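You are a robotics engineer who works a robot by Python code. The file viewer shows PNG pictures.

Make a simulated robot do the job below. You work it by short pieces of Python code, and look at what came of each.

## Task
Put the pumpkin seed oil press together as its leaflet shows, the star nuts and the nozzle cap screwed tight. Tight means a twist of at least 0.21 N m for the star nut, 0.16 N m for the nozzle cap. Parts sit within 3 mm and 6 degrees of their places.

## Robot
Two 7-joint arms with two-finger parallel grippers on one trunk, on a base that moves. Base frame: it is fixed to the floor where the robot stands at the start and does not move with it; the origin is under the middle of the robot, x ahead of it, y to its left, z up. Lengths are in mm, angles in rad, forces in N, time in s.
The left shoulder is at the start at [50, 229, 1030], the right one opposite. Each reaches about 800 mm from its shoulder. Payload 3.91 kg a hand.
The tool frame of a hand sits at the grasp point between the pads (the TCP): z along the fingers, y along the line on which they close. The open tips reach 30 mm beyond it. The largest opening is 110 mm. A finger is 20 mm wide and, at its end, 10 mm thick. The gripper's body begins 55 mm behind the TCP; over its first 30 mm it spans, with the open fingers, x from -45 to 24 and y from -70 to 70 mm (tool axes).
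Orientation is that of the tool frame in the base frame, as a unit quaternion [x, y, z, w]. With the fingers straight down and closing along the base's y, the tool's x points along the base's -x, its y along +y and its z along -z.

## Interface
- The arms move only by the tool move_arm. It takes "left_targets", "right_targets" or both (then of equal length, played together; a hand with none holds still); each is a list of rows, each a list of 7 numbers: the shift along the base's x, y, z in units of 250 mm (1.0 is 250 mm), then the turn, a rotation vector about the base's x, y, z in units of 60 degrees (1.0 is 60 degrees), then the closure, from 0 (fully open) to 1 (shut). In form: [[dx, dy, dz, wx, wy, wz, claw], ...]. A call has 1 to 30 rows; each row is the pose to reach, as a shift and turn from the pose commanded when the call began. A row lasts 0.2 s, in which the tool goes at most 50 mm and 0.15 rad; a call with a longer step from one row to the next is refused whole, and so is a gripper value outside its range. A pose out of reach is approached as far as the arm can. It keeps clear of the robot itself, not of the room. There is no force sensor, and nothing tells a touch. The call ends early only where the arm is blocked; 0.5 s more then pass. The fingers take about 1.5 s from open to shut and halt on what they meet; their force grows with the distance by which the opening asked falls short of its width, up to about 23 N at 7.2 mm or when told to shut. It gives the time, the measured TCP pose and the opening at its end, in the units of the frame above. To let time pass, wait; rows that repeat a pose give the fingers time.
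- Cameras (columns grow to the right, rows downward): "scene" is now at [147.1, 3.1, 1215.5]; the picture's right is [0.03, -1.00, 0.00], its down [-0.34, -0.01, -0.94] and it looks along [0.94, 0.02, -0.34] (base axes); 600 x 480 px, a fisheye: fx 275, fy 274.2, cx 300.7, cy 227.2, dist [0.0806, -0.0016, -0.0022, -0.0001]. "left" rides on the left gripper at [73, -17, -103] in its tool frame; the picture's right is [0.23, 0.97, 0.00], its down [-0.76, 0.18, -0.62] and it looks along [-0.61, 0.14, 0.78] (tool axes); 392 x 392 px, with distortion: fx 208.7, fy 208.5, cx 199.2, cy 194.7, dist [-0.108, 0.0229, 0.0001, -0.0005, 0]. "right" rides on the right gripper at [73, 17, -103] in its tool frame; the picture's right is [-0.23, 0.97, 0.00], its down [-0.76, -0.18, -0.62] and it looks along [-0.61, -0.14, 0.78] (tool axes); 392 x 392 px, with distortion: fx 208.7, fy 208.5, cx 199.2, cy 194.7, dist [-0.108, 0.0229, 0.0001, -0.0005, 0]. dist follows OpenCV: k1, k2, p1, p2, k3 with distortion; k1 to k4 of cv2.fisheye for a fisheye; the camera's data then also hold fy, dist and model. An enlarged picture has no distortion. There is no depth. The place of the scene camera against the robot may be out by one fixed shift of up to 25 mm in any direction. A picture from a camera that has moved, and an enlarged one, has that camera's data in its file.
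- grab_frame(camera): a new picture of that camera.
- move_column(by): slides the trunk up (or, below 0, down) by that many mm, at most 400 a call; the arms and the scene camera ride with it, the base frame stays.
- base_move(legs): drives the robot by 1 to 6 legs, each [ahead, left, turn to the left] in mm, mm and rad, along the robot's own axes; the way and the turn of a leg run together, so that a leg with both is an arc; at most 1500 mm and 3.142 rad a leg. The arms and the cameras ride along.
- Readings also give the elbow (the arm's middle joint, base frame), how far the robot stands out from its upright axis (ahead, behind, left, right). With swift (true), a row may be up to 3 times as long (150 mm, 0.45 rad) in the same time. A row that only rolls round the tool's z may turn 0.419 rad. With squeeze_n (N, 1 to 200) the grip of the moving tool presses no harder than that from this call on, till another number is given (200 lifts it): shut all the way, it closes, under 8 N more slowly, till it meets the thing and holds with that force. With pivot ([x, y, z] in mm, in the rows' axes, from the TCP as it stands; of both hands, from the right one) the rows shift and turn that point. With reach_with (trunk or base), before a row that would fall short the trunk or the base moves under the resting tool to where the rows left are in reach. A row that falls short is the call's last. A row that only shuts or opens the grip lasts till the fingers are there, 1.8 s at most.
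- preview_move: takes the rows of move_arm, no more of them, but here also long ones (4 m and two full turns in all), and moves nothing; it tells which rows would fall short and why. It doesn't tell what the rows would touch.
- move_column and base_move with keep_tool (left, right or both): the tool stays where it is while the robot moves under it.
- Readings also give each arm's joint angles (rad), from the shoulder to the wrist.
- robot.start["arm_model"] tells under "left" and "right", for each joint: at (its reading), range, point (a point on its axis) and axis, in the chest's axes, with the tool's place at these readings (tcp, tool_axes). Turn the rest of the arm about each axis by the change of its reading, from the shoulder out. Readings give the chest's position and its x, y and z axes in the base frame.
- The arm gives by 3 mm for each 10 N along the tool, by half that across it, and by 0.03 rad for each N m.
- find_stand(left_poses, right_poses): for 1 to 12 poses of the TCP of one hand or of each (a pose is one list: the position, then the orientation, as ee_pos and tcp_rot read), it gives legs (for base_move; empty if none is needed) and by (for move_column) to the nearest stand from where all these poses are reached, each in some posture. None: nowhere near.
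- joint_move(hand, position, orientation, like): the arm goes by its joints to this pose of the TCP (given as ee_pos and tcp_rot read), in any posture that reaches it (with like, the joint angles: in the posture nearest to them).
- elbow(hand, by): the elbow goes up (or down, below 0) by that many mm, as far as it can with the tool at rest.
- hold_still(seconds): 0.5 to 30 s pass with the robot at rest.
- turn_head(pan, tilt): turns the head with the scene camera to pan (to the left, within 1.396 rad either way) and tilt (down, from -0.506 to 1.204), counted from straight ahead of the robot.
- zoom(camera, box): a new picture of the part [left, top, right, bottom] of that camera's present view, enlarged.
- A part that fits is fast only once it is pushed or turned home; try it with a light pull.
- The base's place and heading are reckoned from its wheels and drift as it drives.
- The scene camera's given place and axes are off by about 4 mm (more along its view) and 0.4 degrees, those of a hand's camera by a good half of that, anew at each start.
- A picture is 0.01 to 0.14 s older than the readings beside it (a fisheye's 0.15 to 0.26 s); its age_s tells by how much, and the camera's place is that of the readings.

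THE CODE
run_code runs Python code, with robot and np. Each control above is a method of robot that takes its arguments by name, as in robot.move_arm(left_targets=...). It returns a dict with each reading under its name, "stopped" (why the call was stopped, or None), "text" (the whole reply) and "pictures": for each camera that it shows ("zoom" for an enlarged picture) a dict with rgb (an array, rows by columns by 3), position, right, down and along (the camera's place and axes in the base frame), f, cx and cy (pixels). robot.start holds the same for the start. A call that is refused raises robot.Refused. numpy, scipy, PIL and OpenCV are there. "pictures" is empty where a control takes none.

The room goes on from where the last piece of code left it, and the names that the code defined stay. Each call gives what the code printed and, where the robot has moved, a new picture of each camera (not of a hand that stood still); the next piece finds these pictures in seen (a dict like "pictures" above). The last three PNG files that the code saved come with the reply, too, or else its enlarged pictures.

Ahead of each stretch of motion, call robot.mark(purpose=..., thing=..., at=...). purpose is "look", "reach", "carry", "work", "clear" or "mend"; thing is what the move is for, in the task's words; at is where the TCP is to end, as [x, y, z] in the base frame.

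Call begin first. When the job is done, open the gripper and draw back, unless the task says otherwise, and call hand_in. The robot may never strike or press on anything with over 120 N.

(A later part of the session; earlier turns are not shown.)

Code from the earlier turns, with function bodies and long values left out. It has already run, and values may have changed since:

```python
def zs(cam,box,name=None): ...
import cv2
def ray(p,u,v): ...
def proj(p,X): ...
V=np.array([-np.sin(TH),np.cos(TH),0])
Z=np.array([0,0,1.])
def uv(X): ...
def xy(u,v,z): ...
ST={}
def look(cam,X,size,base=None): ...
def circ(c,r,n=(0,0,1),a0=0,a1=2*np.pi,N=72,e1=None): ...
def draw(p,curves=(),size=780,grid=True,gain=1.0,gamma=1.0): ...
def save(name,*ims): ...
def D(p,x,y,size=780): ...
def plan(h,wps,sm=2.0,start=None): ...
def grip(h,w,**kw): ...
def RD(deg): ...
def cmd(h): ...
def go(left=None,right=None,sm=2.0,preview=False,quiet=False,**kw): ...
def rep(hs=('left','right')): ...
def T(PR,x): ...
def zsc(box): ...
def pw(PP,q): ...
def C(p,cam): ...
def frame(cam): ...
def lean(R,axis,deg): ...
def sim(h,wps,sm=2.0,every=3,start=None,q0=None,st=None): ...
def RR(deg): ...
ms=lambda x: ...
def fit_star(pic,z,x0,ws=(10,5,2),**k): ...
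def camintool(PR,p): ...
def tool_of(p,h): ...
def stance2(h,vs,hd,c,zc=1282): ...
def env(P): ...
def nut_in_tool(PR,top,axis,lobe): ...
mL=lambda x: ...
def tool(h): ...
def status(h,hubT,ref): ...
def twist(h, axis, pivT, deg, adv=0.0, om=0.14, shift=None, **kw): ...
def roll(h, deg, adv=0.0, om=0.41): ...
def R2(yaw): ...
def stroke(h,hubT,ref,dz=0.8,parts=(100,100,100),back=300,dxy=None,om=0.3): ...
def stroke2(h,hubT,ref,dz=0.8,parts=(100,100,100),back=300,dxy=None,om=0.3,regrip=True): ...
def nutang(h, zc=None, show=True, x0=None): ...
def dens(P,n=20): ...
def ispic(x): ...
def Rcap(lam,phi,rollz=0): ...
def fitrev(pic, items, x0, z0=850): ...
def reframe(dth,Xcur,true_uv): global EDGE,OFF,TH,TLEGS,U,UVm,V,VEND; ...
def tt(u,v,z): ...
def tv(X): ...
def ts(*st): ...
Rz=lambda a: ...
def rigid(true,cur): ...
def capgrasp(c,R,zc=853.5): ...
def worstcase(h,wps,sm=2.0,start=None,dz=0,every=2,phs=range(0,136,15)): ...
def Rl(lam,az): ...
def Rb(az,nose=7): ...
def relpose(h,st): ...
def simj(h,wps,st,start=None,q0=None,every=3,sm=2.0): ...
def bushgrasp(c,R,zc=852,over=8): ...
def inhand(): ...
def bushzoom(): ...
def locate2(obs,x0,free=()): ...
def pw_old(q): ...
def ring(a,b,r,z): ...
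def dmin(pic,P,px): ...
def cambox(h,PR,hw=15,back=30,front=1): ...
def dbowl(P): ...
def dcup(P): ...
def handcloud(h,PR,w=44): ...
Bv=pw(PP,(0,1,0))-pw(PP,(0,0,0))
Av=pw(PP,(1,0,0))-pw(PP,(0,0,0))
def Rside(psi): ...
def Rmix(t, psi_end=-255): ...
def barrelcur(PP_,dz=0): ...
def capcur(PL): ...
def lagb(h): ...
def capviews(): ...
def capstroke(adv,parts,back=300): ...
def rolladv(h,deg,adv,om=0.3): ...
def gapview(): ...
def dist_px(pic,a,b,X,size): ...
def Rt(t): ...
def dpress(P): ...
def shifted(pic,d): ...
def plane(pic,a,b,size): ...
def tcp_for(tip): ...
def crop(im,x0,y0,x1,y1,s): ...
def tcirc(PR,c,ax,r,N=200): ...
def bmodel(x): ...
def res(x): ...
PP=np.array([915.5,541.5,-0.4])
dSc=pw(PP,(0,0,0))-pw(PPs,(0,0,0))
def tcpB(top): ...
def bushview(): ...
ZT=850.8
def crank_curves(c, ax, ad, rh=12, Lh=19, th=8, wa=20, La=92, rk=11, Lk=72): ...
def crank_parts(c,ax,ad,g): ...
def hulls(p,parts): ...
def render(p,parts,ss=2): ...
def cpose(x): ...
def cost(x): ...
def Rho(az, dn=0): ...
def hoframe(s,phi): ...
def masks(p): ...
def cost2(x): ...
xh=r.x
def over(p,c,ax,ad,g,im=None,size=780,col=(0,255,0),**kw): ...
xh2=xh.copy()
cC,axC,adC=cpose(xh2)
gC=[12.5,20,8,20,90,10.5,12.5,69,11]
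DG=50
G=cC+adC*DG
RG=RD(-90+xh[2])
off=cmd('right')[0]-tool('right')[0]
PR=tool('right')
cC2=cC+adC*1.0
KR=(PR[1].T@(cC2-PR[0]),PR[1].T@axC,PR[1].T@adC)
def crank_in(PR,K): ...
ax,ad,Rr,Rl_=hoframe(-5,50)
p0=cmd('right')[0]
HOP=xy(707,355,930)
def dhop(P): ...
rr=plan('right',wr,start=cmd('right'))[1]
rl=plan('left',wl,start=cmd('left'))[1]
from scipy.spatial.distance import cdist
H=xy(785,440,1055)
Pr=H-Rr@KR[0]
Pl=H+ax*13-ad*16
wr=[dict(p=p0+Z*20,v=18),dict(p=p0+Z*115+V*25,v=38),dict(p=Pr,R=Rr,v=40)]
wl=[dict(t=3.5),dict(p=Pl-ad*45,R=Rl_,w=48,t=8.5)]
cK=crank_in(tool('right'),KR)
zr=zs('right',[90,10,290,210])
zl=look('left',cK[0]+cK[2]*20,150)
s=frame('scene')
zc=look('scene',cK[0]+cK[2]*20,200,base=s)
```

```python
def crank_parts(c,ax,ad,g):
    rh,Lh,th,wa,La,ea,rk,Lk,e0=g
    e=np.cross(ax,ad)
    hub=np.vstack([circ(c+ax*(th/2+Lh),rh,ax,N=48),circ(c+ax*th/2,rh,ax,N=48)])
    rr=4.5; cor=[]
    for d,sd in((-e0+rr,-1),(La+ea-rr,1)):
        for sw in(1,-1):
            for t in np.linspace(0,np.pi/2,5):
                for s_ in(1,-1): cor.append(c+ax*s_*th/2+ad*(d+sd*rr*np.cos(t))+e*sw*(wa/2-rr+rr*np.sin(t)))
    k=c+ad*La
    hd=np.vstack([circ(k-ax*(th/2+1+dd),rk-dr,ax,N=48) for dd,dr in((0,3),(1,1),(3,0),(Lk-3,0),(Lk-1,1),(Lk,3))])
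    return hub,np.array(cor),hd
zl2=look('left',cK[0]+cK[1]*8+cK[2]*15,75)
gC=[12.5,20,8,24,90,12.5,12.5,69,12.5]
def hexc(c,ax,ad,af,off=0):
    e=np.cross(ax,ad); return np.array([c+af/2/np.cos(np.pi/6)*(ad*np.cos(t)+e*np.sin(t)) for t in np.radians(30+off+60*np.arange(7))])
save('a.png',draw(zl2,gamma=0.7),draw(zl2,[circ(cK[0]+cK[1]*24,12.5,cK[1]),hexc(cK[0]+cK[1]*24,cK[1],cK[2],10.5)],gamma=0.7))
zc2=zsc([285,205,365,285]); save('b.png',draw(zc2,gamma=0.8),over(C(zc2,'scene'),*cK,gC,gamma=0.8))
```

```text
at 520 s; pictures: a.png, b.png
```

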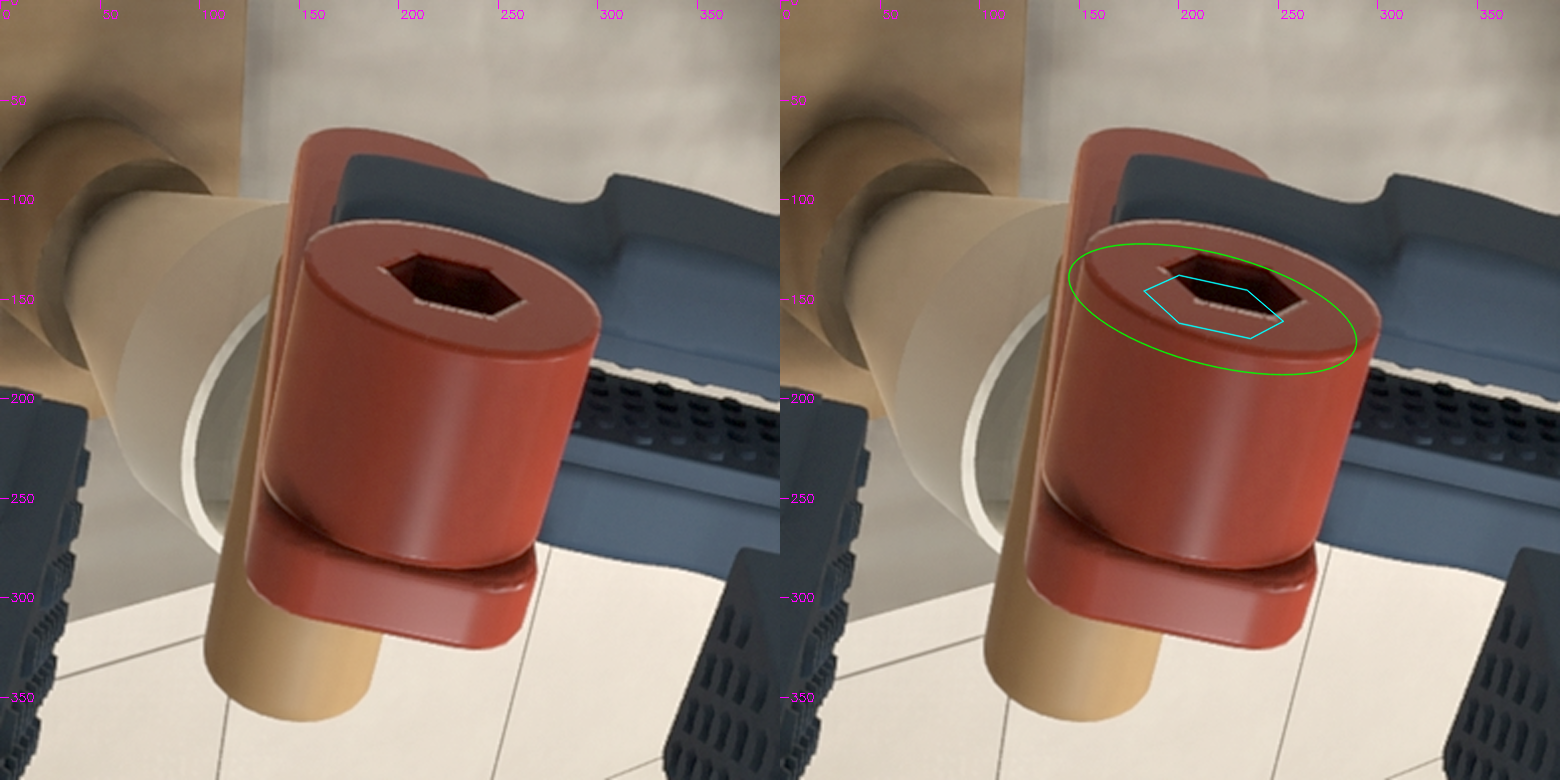

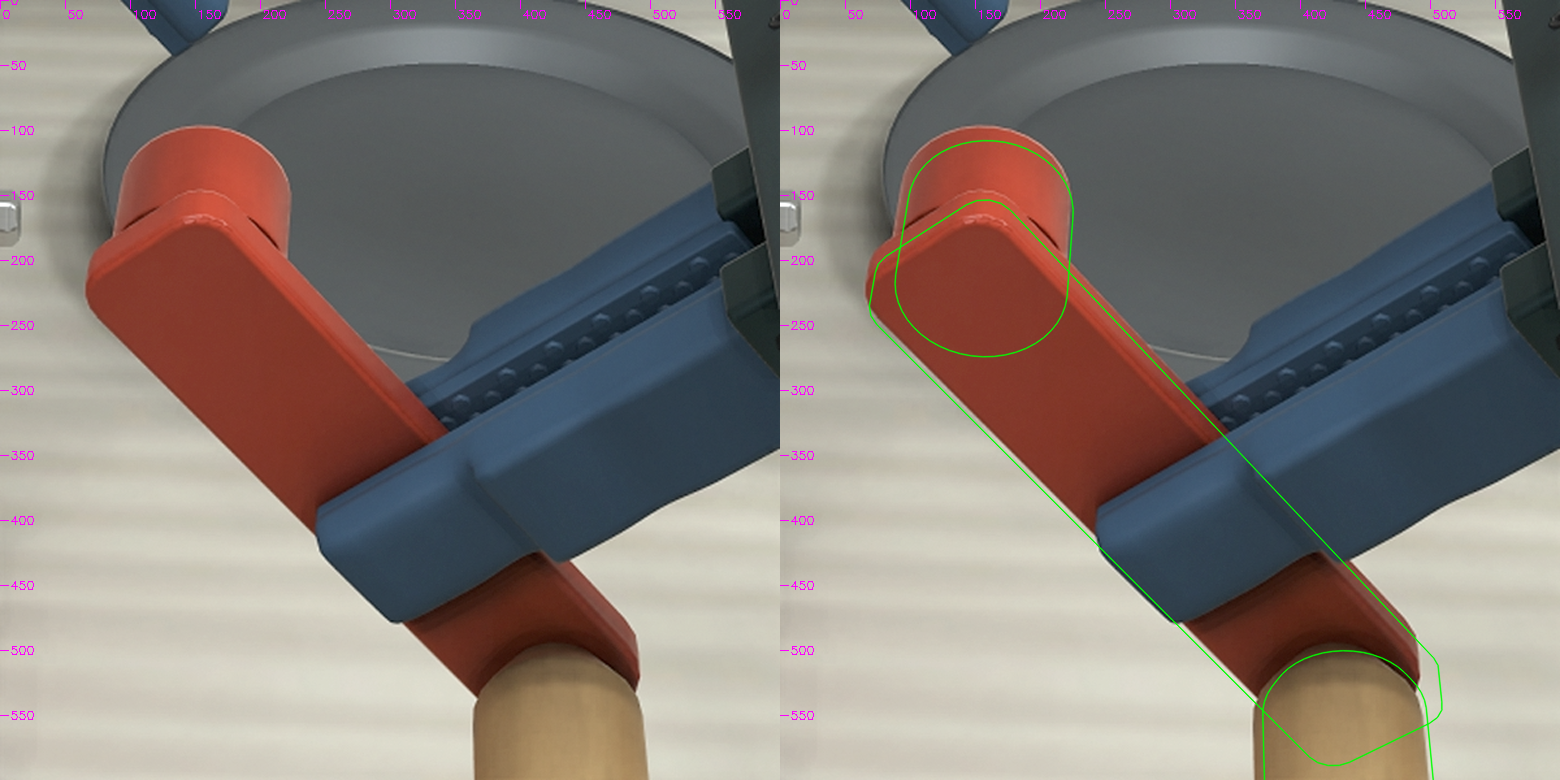

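```python
PL=tool('left'); F=cK[0]+cK[1]*24
o,d=ray(*D(zl2,452,287)); zt=PL[1][:,2]
Fm=o+d*((F-o)@zt)/(d@zt)
print('pred in left tool',(PL[1].T@(F-PL[0])).round(1),'seen',(PL[1].T@(Fm-PL[0])).round(1))
print('axes in left tool',(PL[1].T@cK[1]).round(3),(PL[1].T@cK[2]).round(3))
# scene check: left finger tips against the crank
s=frame('scene'); zc3=zsc([250,175,330,255]); P3=C(zc3,'scene')
w=ST['left_width']
tips=[np.array([T(PL,(x,sg*(w/2+y),30)) for x,y in((-10,0),(10,0),(10,10),(-10,10),(-10,0))]) for sg in(1,-1)]
im=draw(P3,tips+[np.array([T(PL,(-10,sg*w/2,z_)) for z_ in(-30,30)]) for sg in(1,-1)]); save('a.png',over(P3,*cK,gC,im=im,col=(255,255,255)))
```

```text
pred in left tool [11.3  0.8 59.6] seen [13.3  1.9 59.6]
axes in left tool [ 1. -0. -0.] [ 0. -0.  1.]
at 520 s; pictures: a.png
```

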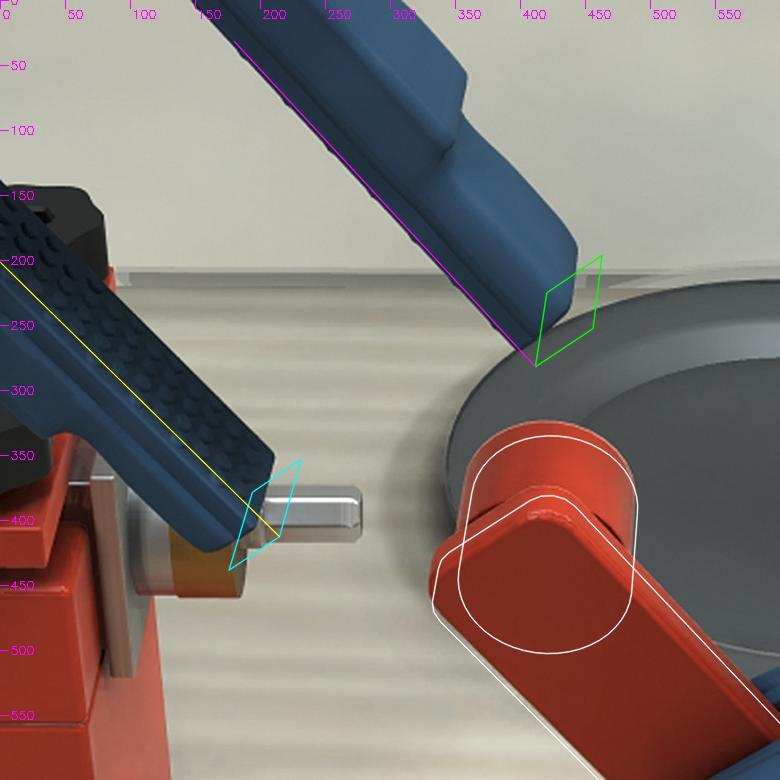

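```python
c0=cmd('left'); tgt=c0[0]+c0[1]@np.array([-4,1.5,55.5])
robot.mark(purpose='reach',thing='crank',at=tgt.tolist())
go(left=[dict(p=c0[0]+c0[1]@np.array([-4,1.5,20]),v=18),dict(p=tgt,w=38,v=16)])
grip('left',0,squeeze_n=200)
PL=tool('left'); F=T(PL,(17,0,4))
zl=look('left',T(PL,(10,0,15)),80); zc=zsc([275,195,365,285])
save('a.png',draw(zl,[circ(F,12.5,PL[1][:,0])],gamma=0.7),draw(zc,gamma=0.8)); rep()
```

```text
left uvz [ 794.6  440.8 1058.5] err [ 0.5 -0.8 -1.7] roterr deg [-0.3 -0.3 -0. ] w 38.0 j [1.81, 0.61, -1.62, 1.77, -0.99, 1.01, 0.97] elb [ 664.9  828.4 1184.7]
t 521.4 chest [ 356.8  437.8 1124.1]
left width 26.6
left uvz [ 792.7  441.5 1059.6] err [-1.5 -0.1 -0.6] roterr deg [-0.3 -0.3 -0. ] w 26.6 j [1.81, 0.61, -1.62, 1.77, -0.99, 1.01, 0.97] elb [ 664.9  828.4 1184.7]
right uvz [ 780.9  390.1 1030.9] err [-0.2 -0.4  0. ] roterr deg [-0.3 -0.1  0.1] w 7.6 j [1.65, 0.88, -1.56, 2.0, -1.12, 0.81, -0.51] elb [ 619.7  -15.1 1142.5]
t 522.2 chest [ 356.7  437.8 1124.1]
at 522 s; pictures: scene, left, a.png
```

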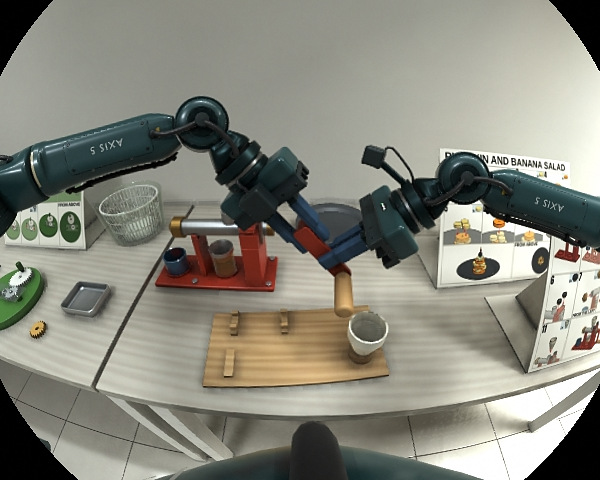

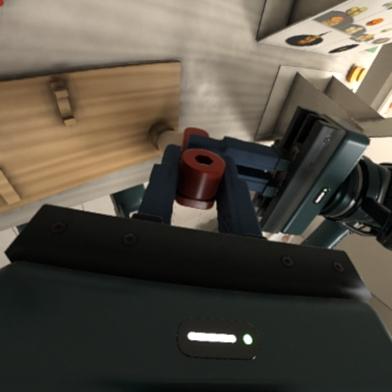

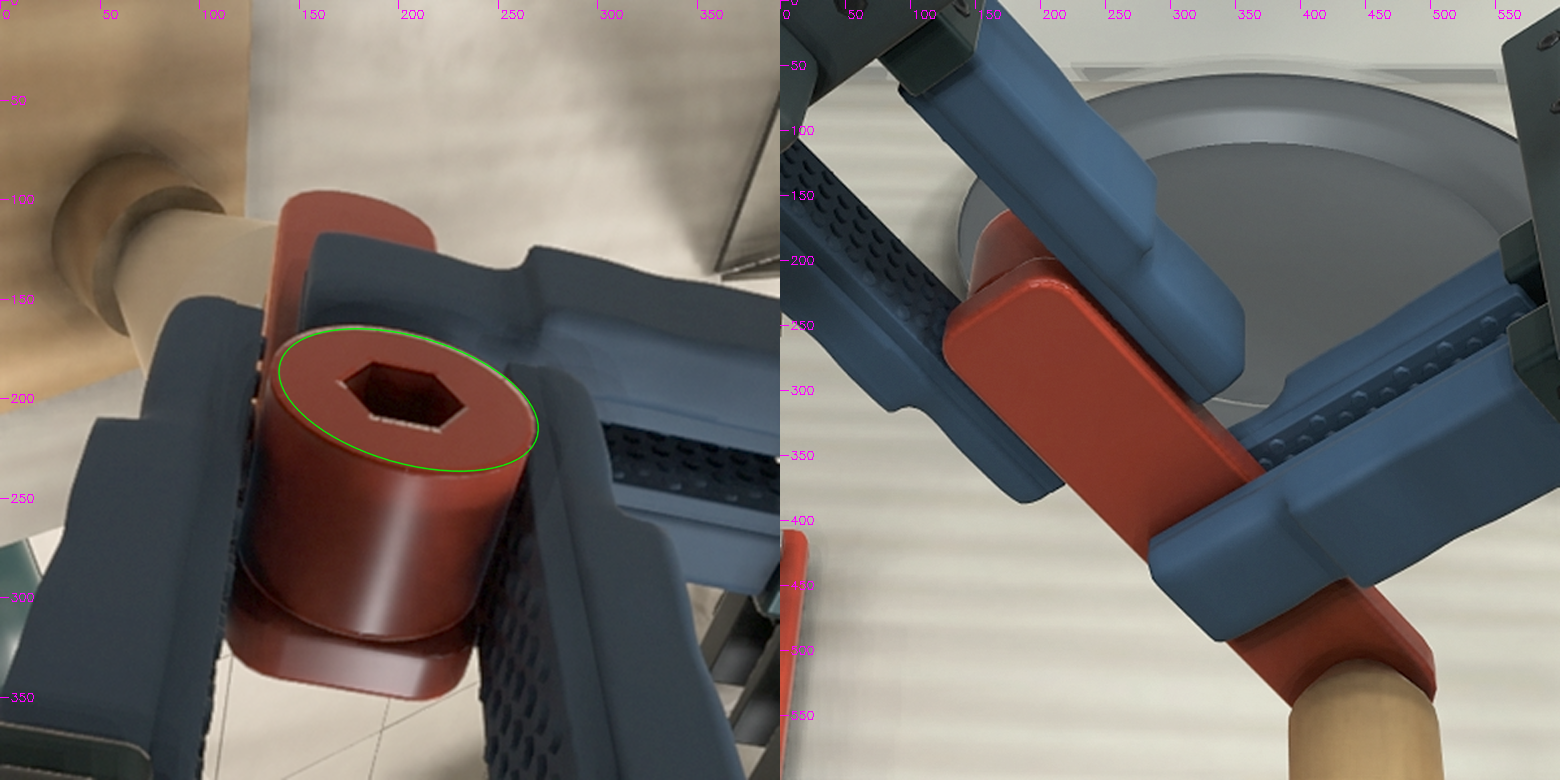

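```python
zl_a=zl
robot.mark(purpose='clear',thing='crank',at=cmd('right')[0].tolist())
grip('right',30)
PL=tool('left'); F=T(PL,(17,0,4))
zl=look('left',T(PL,(10,0,15)),80); zc=zsc([275,195,365,285])
save('a.png',draw(zl,[circ(F,13,PL[1][:,0])],gamma=0.7),draw(zc,gamma=0.8)); rep()
KL=(np.array([-7.,-0.3,4]),np.array([1.,0,0]),np.array([0,0,1.])); gC=[13,20,8,24,90,12,12.5,69,12]
Rins=RD(270+PP[2]); ZAX=979.5
Pins=lambda bface,a=-0.3,z=ZAX: pw(PP,(a,bface,z))-Rins@np.array([17,-0.3,4])
cr=cmd('right'); cl=cmd('left')
PARK=xy(650,170,1040)
wr=[dict(p=cr[0]-cr[1][:,2]*55,v=25),dict(p=PARK,R=RD(-100),v=40,w=45)]
wl=[dict(t=3),dict(p=Pins(-95)+Z*12,R=Rins,om=0.135),dict(p=Pins(-80),v=10)]
rr=plan('right',wr,start=cr)[1]; rl=plan('left',wl,start=cl)[1]
for i in range(max(len(rr),len(rl))):
    a=rr[min(i,len(rr)-1)]; b=rl[min(i,len(rl)-1)]
    A=(a[0],a[1].as_matrix()); B=(b[0],b[1].as_matrix())
    ck=np.vstack(crank_parts(*crank_in(B,KL),gC)); hr=np.vstack(handcloud('right',A,30)); hl=np.vstack(handcloud('left',B,26))
    print(i,'crank-hop',dhop(ck).min().round(),'rhand-hop',dhop(hr).min().round(),'hands',cdist(hr,hl).min().round(),'crank-right',cdist(ck,hr).min().round(),'left-press',dpress(hl).min().round(),'crank-press',dpress(ck).min().round(),'crank-hex',cdist(ck,[pw(PP,(0,b_,ZAX)) for b_ in(-68,-60,-50)]).min().round(),'zmin',ck[:,2].min().round())
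q2=sim('right',wr,every=100); q3=sim('left',wl,every=100)
```

```text
right width 30.3
left uvz [ 793.6  441.  1058.9] err [-0.5 -0.6 -1.3] roterr deg [-0.2 -0.2 -0.1] w 26.6 j [1.81, 0.61, -1.62, 1.77, -0.99, 1.01, 0.97] elb [ 664.9  828.4 1184.7]
right uvz [ 781.   389.9 1032.8] err [ 0.  -0.6  1.9] roterr deg [-0.3 -0.1  0.1] w 30.3 j [1.65, 0.88, -1.56, 2.0, -1.12, 0.82, -0.51] elb [ 619.7  -15.1 1142.5]
t 523.0 chest [ 356.7  437.8 1124.1]
0 crank-hop 46.0 rhand-hop 86.0 hands 30.0 crank-right 27.0 left-press 48.0 crank-press 88.0 crank-hex 126.0 zmin 973.0
1 crank-hop 46.0 rhand-hop 93.0 hands 22.0 crank-right 29.0 left-press 48.0 crank-press 88.0 crank-hex 126.0 zmin 973.0
2 crank-hop 46.0 rhand-hop 102.0 hands 23.0 crank-right 40.0 left-press 48.0 crank-press 88.0 crank-hex 126.0 zmin 973.0
3 crank-hop 44.0 rhand-hop 105.0 hands 47.0 crank-right 53.0 left-press 48.0 crank-press 86.0 crank-hex 123.0 zmin 971.0
4 crank-hop 41.0 rhand-hop 100.0 hands 76.0 crank-right 63.0 left-press 48.0 crank-press 81.0 crank-hex 116.0 zmin 966.0
5 crank-hop 37.0 rhand-hop 102.0 hands 115.0 crank-right 84.0 left-press 48.0 crank-press 75.0 crank-hex 106.0 zmin 959.0
6 crank-hop 35.0 rhand-hop 112.0 hands 147.0 crank-right 103.0 left-press 49.0 crank-press 70.0 crank-hex 96.0 zmin 951.0
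7 crank-hop 38.0 rhand-hop 127.0 hands 167.0 crank-right 135.0 left-press 50.0 crank-press 67.0 crank-hex 87.0 zmin 944.0
8 crank-hop 46.0 rhand-hop 147.0 hands 189.0 crank-right 174.0 left-press 51.0 crank-press 64.0 crank-hex 77.0 zmin 937.0
9 crank-hop 57.0 rhand-hop 164.0 hands 200.0 crank-right 206.0 left-press 51.0 crank-press 63.0 crank-hex 68.0 zmin 931.0
10 crank-hop 71.0 rhand-hop 171.0 hands 208.0 crank-right 225.0 left-press 51.0 crank-press 63.0 crank-hex 59.0 zmin 924.0
11 crank-hop 85.0 rhand-hop 171.0 hands 210.0 crank-right 235.0 left-press 51.0 crank-press 64.0 crank-hex 51.0 zmin 918.0
12 crank-hop 101.0 rhand-hop 171.0 hands 208.0 crank-right 246.0 left-press 52.0 crank-press 62.0 crank-hex 43.0 zmin 912.0
13 crank-hop 116.0 rhand-hop 171.0 hands 209.0 crank-right 258.0 left-press 54.0 crank-press 61.0 crank-hex 36.0 zmin 906.0
14 crank-hop 132.0 rhand-hop 171.0 hands 214.0 crank-right 271.0 left-press 58.0 crank-press 61.0 crank-hex 31.0 zmin 900.0
15 crank-hop 147.0 rhand-hop 171.0 hands 211.0 crank-right 285.0 left-press 62.0 crank-press 62.0 crank-hex 28.0 zmin 895.0
16 crank-hop 159.0 rhand-hop 171.0 hands 212.0 crank-right 298.0 left-press 61.0 crank-press 61.0 crank-hex 25.0 zmin 889.0
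17 crank-hop 163.0 rhand-hop 171.0 hands 218.0 crank-right 306.0 left-press 56.0 crank-press 57.0 crank-hex 21.0 zmin 883.0
18 crank-hop 164.0 rhand-hop 171.0 hands 223.0 crank-right 311.0 left-press 52.0 crank-press 51.0 crank-hex 18.0 zmin 879.0
19 crank-hop 164.0 rhand-hop 171.0 hands 225.0 crank-right 313.0 left-press 50.0 crank-press 49.0 crank-hex 17.0 zmin 877.0
0 [ 780.6  385.9 1034.7] [1.65, 0.89, -1.55, 2.0, -1.11, 0.82, -0.52] [ 618.  -19. 1141.] {'fore': 89, 'upper': 110, 'hand': 164, 'tip': 165, 'lim': 0.52, 'err': -0.0}
10 [ 650.  170. 1040.] [2.02, 1.29, -1.61, 2.37, -1.2, 1.76, -0.29] [ 501.  -84. 1168.] {'fore': 183, 'upper': 225, 'hand': 114, 'tip': 128, 'lim': 0.15, 'err': -0.0}
worst {'fore': 89, 'upper': 110, 'hand': 114, 'tip': 128, 'lim': 0.15, 'err': -0.0}
0 [ 794.2  441.6 1060.2] [1.81, 0.61, -1.62, 1.76, -0.99, 1.02, 0.96] [ 664.  828. 1186.] {'fore': 291, 'upper': 270, 'hand': 214, 'tip': 182, 'lim': 0.75, 'err': -0.0}
19 [914.8 441.3 983.5] [1.92, -0.01, -2.1, 0.97, -0.97, 1.37, 2.38] [ 701.  647. 1222.] {'fore': 276, 'upper': 290, 'hand': 187, 'tip': 103, 'lim': 0.39, 'err': -0.0}
worst {'fore': 270, 'upper': 270, 'hand': 187, 'tip': 103, 'lim': 0.37, 'err': -0.0}
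at 523 s; pictures: scene, right, a.png
```

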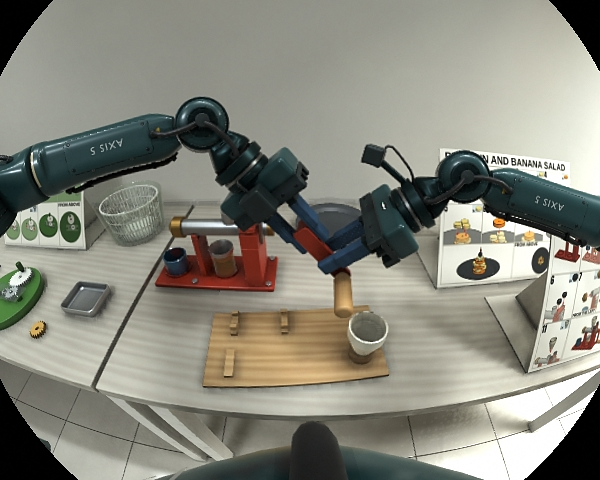

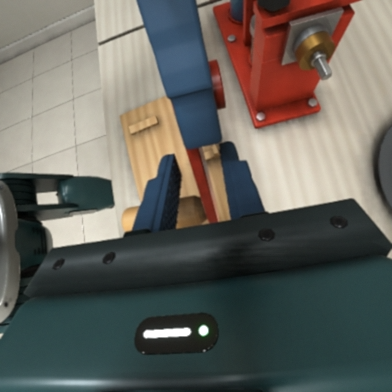

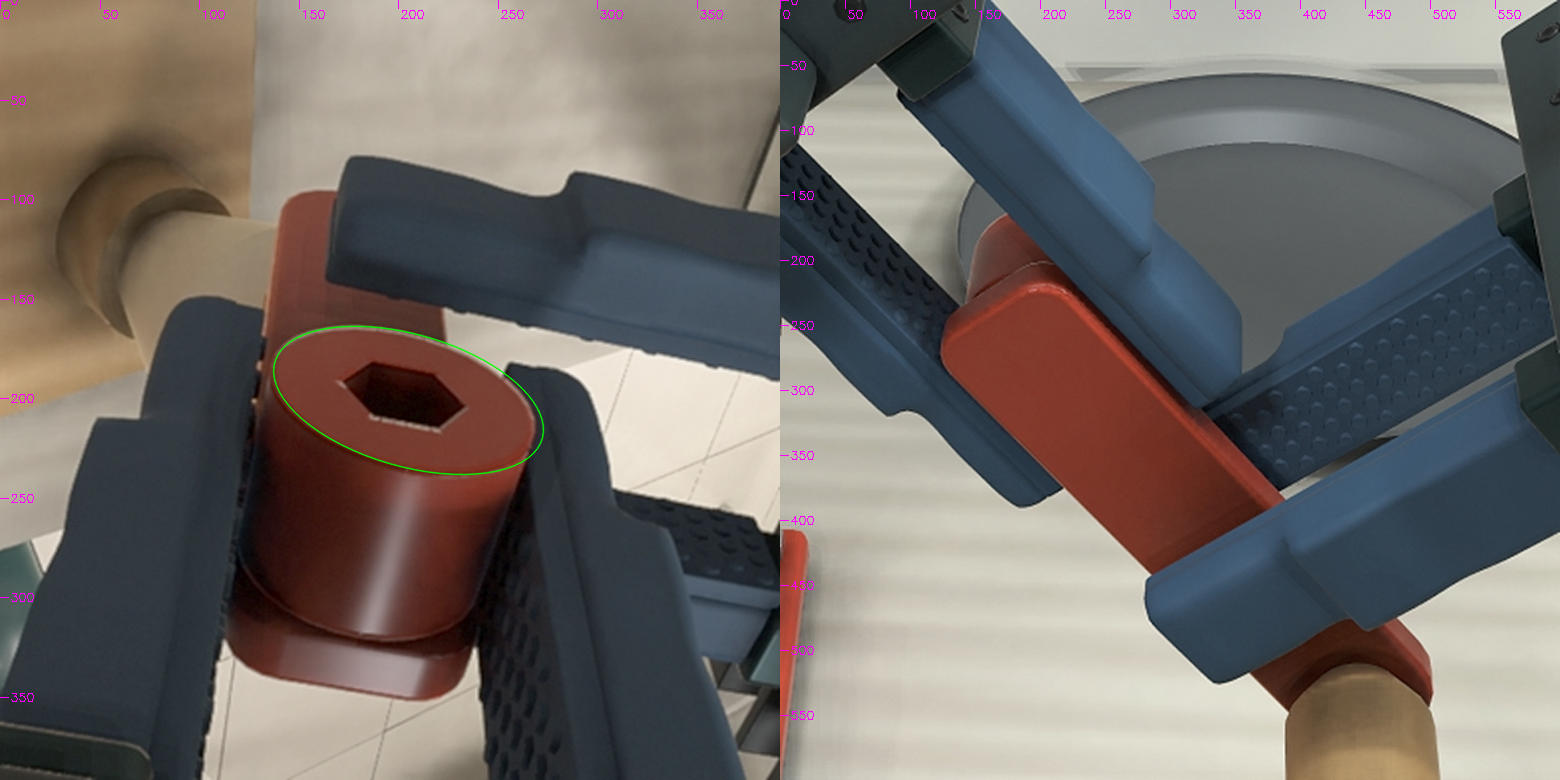

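```python
PARK=xy(670,170,1040)
wr=[dict(p=cr[0]-cr[1][:,2]*55,v=25),dict(p=PARK,R=RD(-100),v=40,w=45)]
wl=[dict(t=3),dict(p=Pins(-98)+Z*8,R=Rins,om=0.135),dict(p=Pins(-79.5),v=9)]
robot.mark(purpose='carry',thing='crank',at=Pins(-79.5).tolist())
go(left=wl,right=wr)
PL=tool('left'); F=T(PL,(17,-0.3,4))
zl=look('left',T(PL,(26,0,4)),70); zc=zsc([262,200,322,260]); Pc=shifted(C(zc,'scene'),dSc)
hexs=[hexc(pw(PP,(-0.3,b_,ZAX)),Bv,-Z,10) for b_ in(-67.5,-49)]
cv_=[circ(F,13,PL[1][:,0]),hexc(F,PL[1][:,0],PL[1][:,2],10.5)]+hexs+[circ(pw(PP,(-0.3,-43,ZAX)),17,Bv)]
save('a.png',draw(zl,gamma=0.7),draw(zl,cv_,gamma=0.7)); save('b.png',draw(zc,gamma=0.8),draw(Pc,cv_,gamma=0.8)); lagb('left')
```

```text
left uvz [912.7 441.6 982. ] err [-2.1 -0.2 -1.5] roterr deg [ 0.2  0.1 -0.2] w 26.6 j [1.92, -0.01, -2.1, 0.97, -0.97, 1.37, 2.39] elb [ 700.1  645.5 1225.1]
right uvz [ 669.9  169.7 1041. ] err [-0.1 -0.3  1. ] roterr deg [ 0.1 -0.2 -0.2] w 44.6 j [2.04, 1.26, -1.66, 2.3, -1.23, 1.74, -0.33] elb [ 509.2  -80.2 1173.3]
t 527.6 chest [ 356.7  437.8 1123.9]
cmd b [ -0.  -96.5 983.5] cam-cmd [-1.8 -1.3 -0.7] read-cmd [-2.1 -0.2 -1.5] rot in tool [0.11, 0.35, 0.02] [0.07, 0.25, 0.21] w 26.6 j7 2.389
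at 528 s; pictures: scene, right, left, a.png, b.png
```

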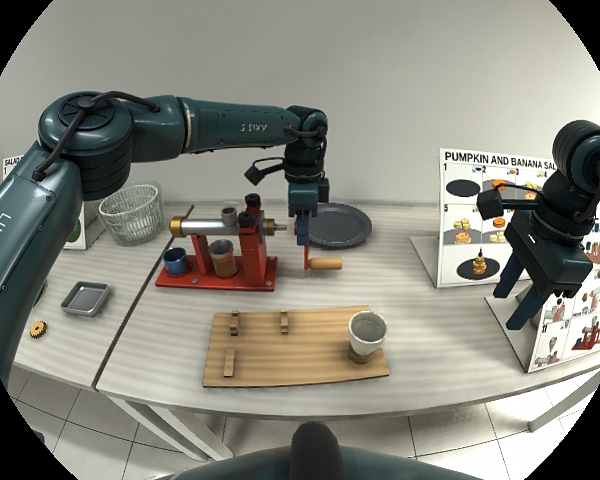

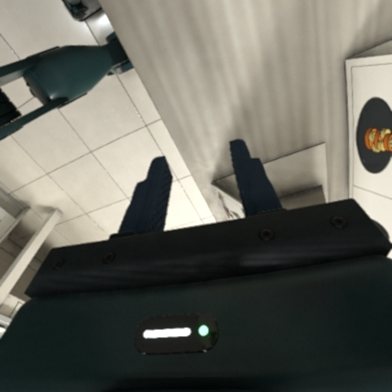

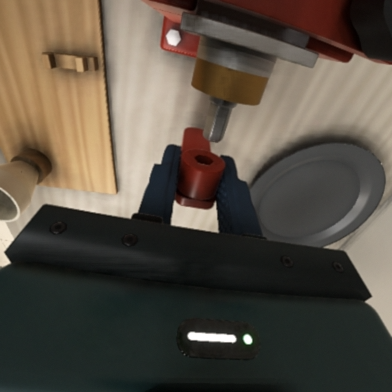

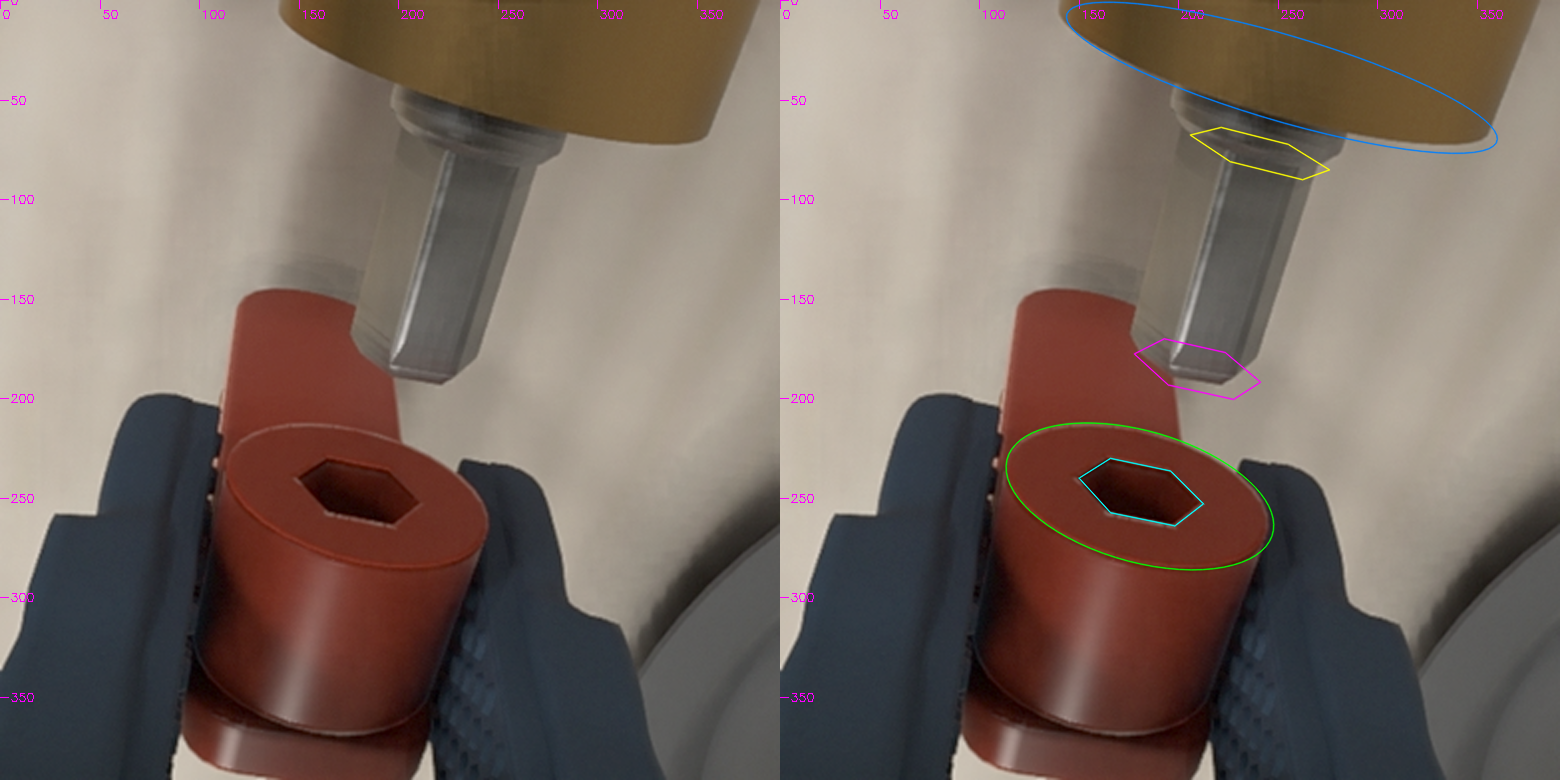

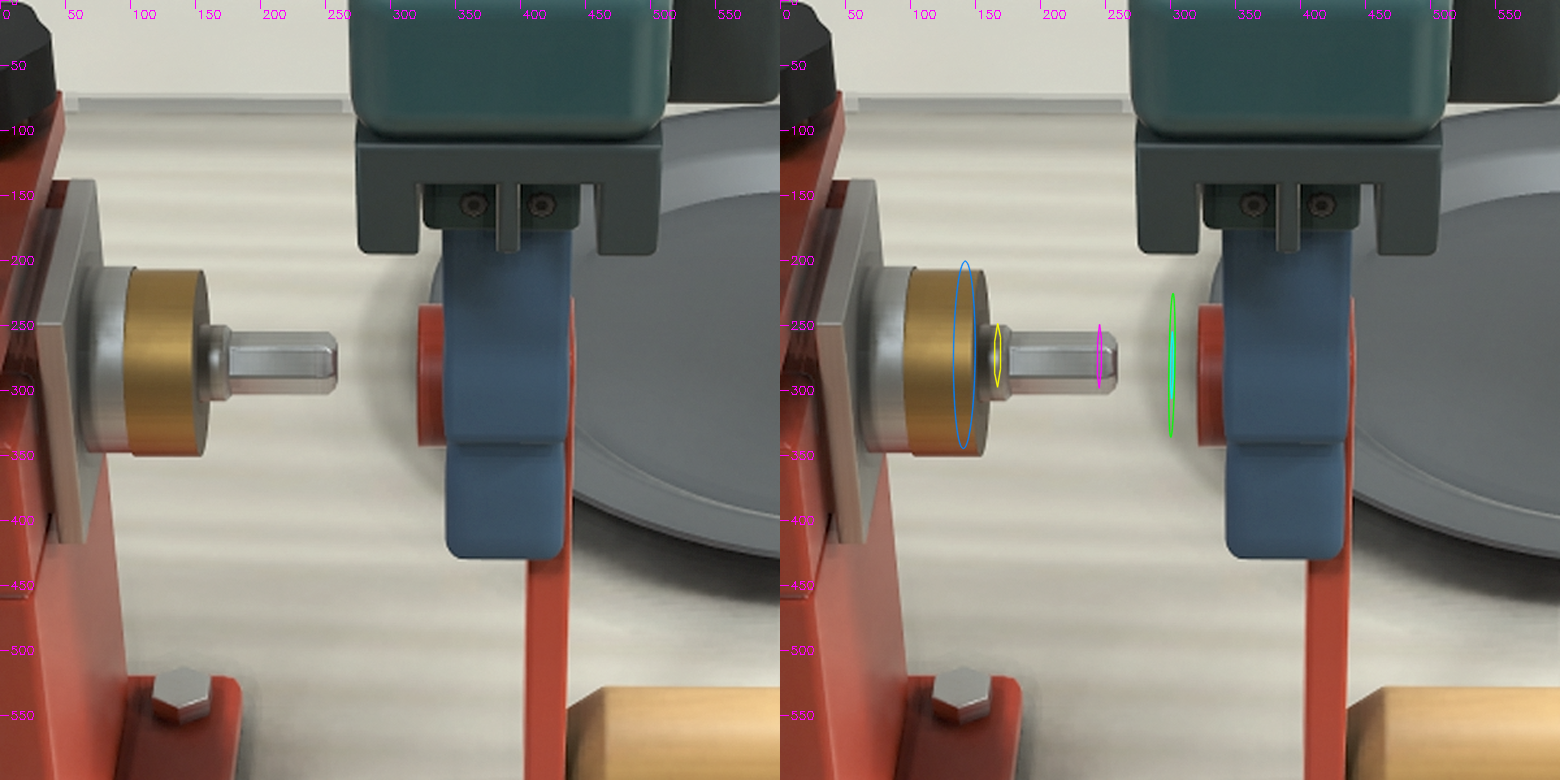

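```python
zl3=zs('left',[178,105,244,171]); zc3=zsc([273,213,303,243]); Pc3=shifted(C(zc3,'scene'),dSc)
save('a.png',draw(zl3,gamma=0.7),draw(zc3,gamma=1.0))
dv=pw(PP,(0,-60,ZAX))-Pc3['position']; print(uv(dv),np.degrees(np.arctan2(-dv[2],np.hypot(dv[0],dv[1]))))
```

```text
[ 436.    41.1 -298.4] 34.26585999543784
at 528 s; pictures: a.png
```

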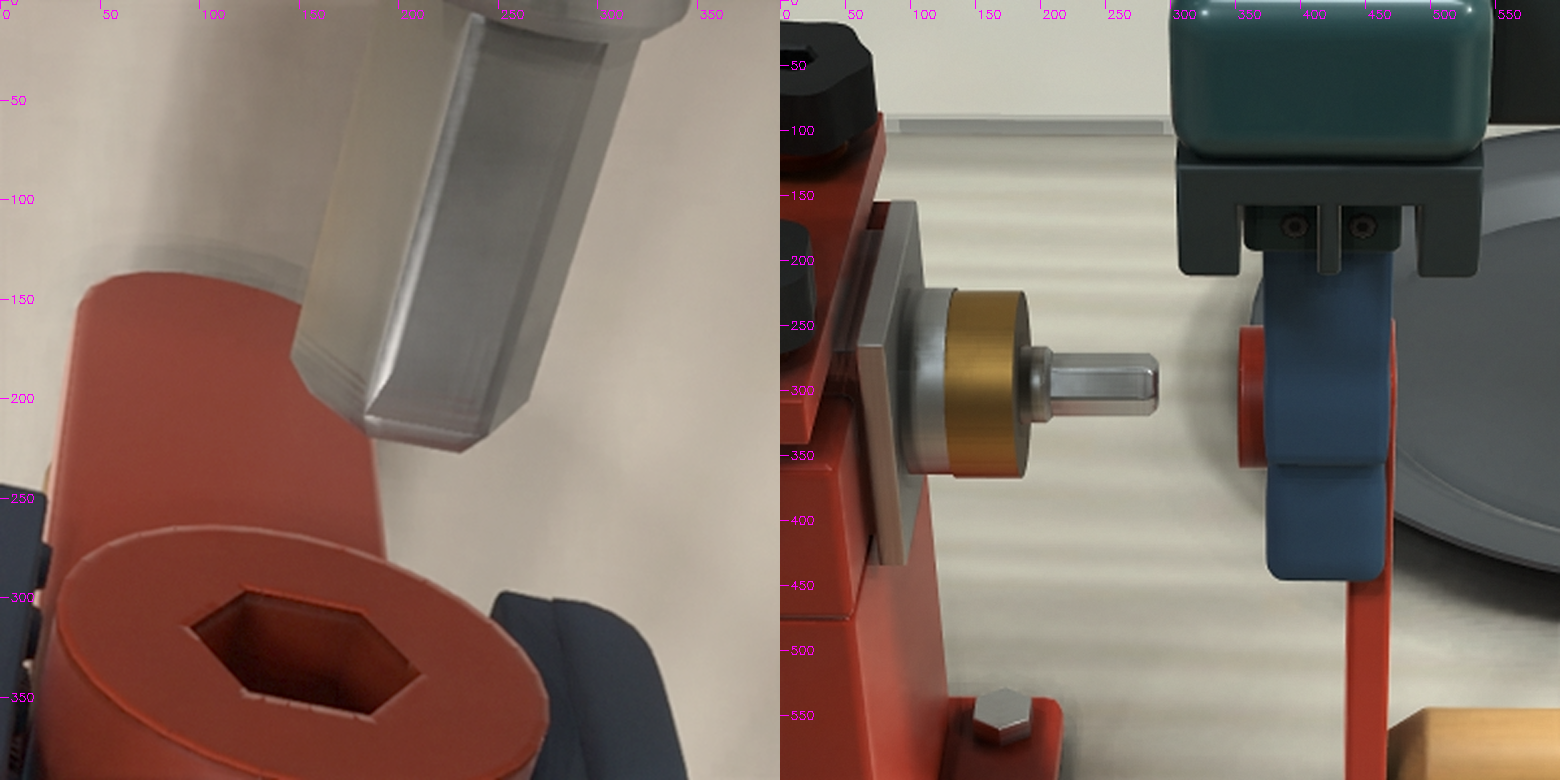

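```python
g=zc3['rgb'].astype(float)
crop=cv2.resize(zc3['rgb'][250:340,190:310],None,fx=6.5,fy=6.5,interpolation=cv2.INTER_CUBIC)
prof=g[262:328,225:270].mean(1)
print([(262+i,int(p[0]),int(p[2])) for i,p in enumerate(prof)])
# profile across the hex in the left picture, in tool coordinates on a line at fixed x
PL=tool('left')
def samp(p,X):
    q=proj(p,X).astype(np.float32); return cv2.remap(p['rgb'].astype(np.float32),q[None,:,0],q[None,:,1],cv2.INTER_LINEAR)[0]
ys=np.arange(-7,9,0.25); acc=0
for x_ in np.arange(33,44,0.5): acc=acc+samp(zl3,np.array([T(PL,(x_,y,4)) for y in ys]))
acc/=len(np.arange(33,44,0.5))
print([(float(y),int(a[0]),int(a[2])) for y,a in zip(ys,acc)])
img=np.stack([samp(zl3,np.array([T(PL,(x_,y,4)) for y in np.arange(-12,12,0.04)])) for x_ in np.arange(48,24,-0.04)]).astype(np.uint8)
save('a.png',crop,(255*(img/255.)**0.8).astype(np.uint8))
```

```text
[(262, 194, 175), (263, 194, 175), (264, 194, 174), (265, 193, 174), (266, 191, 172), (267, 189, 171), (268, 189, 171), (269, 187, 170), (270, 182, 166), (271, 154, 142), (272, 124, 115), (273, 120, 113), (274, 123, 117), (275, 120, 114), (276, 121, 115), (277, 123, 117), (278, 124, 117), (279, 122, 116), (280, 119, 113), (281, 120, 116), (282, 127, 126), (283, 140, 142), (284, 145, 150), (285, 137, 142), (286, 120, 123), (287, 106, 107), (288, 110, 111), (289, 117, 119), (290, 116, 118), (291, 115, 117), (292, 115, 117), (293, 115, 117), (294, 115, 116), (295, 115, 117), (296, 114, 115), (297, 113, 115), (298, 115, 116), (299, 115, 116), (300, 113, 114), (301, 112, 112), (302, 111, 112), (303, 116, 116), (304, 108, 106), (305, 87, 83), (306, 79, 72), (307, 91, 79), (308, 119, 102), (309, 139, 117), (310, 135, 112), (311, 133, 109), (312, 132, 109), (313, 131, 109), (314, 132, 109), (315, 134, 110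), (316, 134, 111), (317, 133, 110), (318, 125, 102), (319, 135, 113), (320, 170, 149), (321, 190, 171), (322, 192, 173), (323, 193, 174), (324, 190, 172), (325, 190, 171), (326, 190, 171), (327, 189, 171)]
[(-7.0, 100, 69), (-6.75, 100, 69), (-6.5, 100, 69), (-6.25, 100, 69), (-6.0, 100, 69), (-5.75, 100, 69), (-5.5, 99, 69), (-5.25, 99, 69), (-5.0, 105, 72), (-4.75, 108, 74), (-4.5, 107, 75), (-4.25, 106, 75), (-4.0, 105, 75), (-3.75, 105, 76), (-3.5, 104, 76), (-3.25, 103, 77), (-3.0, 102, 76), (-2.75, 101, 76), (-2.5, 100, 76), (-2.25, 99, 75), (-2.0, 97, 75), (-1.75, 95, 74), (-1.5, 95, 74), (-1.25, 100, 80), (-1.0, 113, 98), (-0.75, 98, 90), (-0.5, 130, 123), (-0.25, 108, 101), (0.0, 70, 63), (0.25, 71, 65), (0.5, 71, 65), (0.75, 71, 65), (1.0, 70, 64), (1.25, 70, 64), (1.5, 70, 63), (1.75, 69, 63), (2.0, 69, 63), (2.25, 69, 63), (2.5, 69, 63), (2.75, 71, 64), (3.0, 72, 65), (3.25, 71, 64), (3.5, 72, 65), (3.75, 72, 65), (4.0, 72, 64), (4.25, 72, 64), (4.5, 64, 56), (4.75, 65, 57), (5.0, 71, 61), (5.25, 88, 74), (5.5, 89, 75), (5.75, 89, 75), (6.0, 89, 75), (6.25, 90, 74), (6.5, 149, 123), (6.75, 154, 125), (7.0, 154, 125), (7.25, 153, 124), (7.5, 153, 124), (7.75, 152, 124), (8.0, 153, 124), (8.25, 154, 124), (8.5, 154, 124), (8.75, 154, 124)]
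at 528 s; pictures: a.png
```

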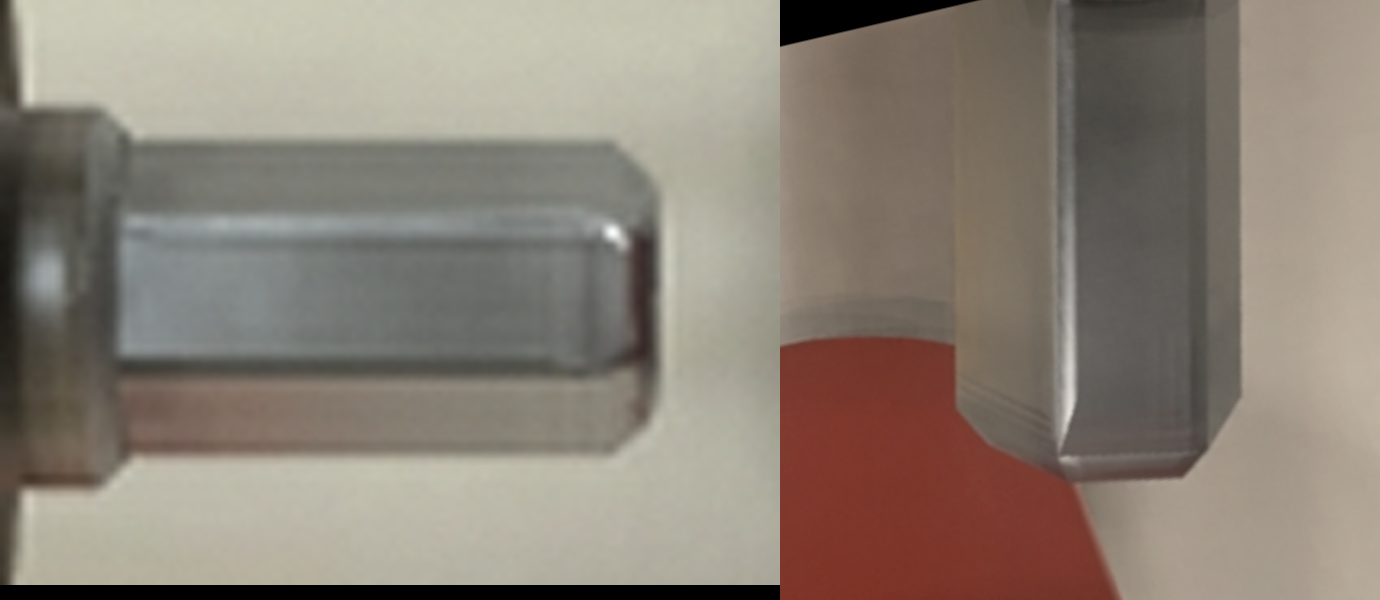

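```python
pts=[(187,627),(245,588),(367,610),(425,677),(375,719),(243,692)]
PL=tool('left'); Q=[]
for x_,y_ in pts:
    o,d=ray(*D(zl3,x_,y_)); n=PL[1][:,0]; X=o+d*((T(PL,(15.6,0,0))-o)@n)/(d@n); Q.append(PL[1].T@(X-PL[0]))
Q=np.array(Q); cS=Q.mean(0); dq=Q-cS; print(cS.round(2),np.hypot(dq[:,1],dq[:,2]).round(2),np.degrees(np.arctan2(-dq[:,2],dq[:,1])).round(1))
SK=np.array([15.6,0.1,6.7])
c0=cmd('left'); S0=T(c0,SK)
R1=lean(c0[1],Bv,5.0); S1=S0+Z*2.5+Av*0.6+Bv*11.5
robot.mark(purpose='carry',thing='crank',at=(S1-R1@SK).tolist())
go(left=[dict(p=S1-R1@SK,R=R1,t=2.5)])
def meas_crank(show=True):
    PL=tool('left'); zl=zs('left',[172,120,238,186]); zc=zsc([258,198,318,258])
    img=np.stack([samp(zl,np.array([T(PL,(x_,y,6.7)) for y in np.arange(-15,15,0.04)])) for x_ in np.arange(38,8,-0.04)]).astype(np.uint8)
    img=(255*(img/255.)**0.7).astype(np.uint8)
    for t in range(-15,15):
        cv2.line(img,(int((t+15)*25),0),(int((t+15)*25),12 if t%5 else 25),(0,255,0),1); cv2.line(img,(0,int((t+15)*25)),(12 if (23-t)%5 else 25,int((t+15)*25)),(0,255,0),1)
    crop=cv2.resize(zc['rgb'][205:355,190:340],None,fx=5,fy=5,interpolation=cv2.INTER_CUBIC)
    save('a.png',img,crop); lagb('left'); return zl,zc
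zl,zc=meas_crank()
```

```text
[15.6 -0.1  6.5] [6.4 6.4 6.8 6.3 6.5 6.5] [ 179.1 -121.3  -59.8    1.6   58.6  121.6]
left uvz [915.2 452.9 983.9] err [-0.9 -0.3 -2.1] roterr deg [ 0.3 -0.2 -0.1] w 26.6 j [1.89, -0.02, -2.09, 0.88, -0.93, 1.47, 2.32] elb [ 701.9  641.9 1213.6]
t 528.8 chest [ 356.7  437.8 1123.9]
cmd b [  1.2 -85.  986. ] cam-cmd [-1.4 -2.  -0.9] read-cmd [-0.9 -0.4 -2.1] rot in tool [-0.15, 0.34, -0.03] [-0.23, 0.31, 0.03] w 26.6 j7 2.318
at 529 s; pictures: scene, left, a.png
```

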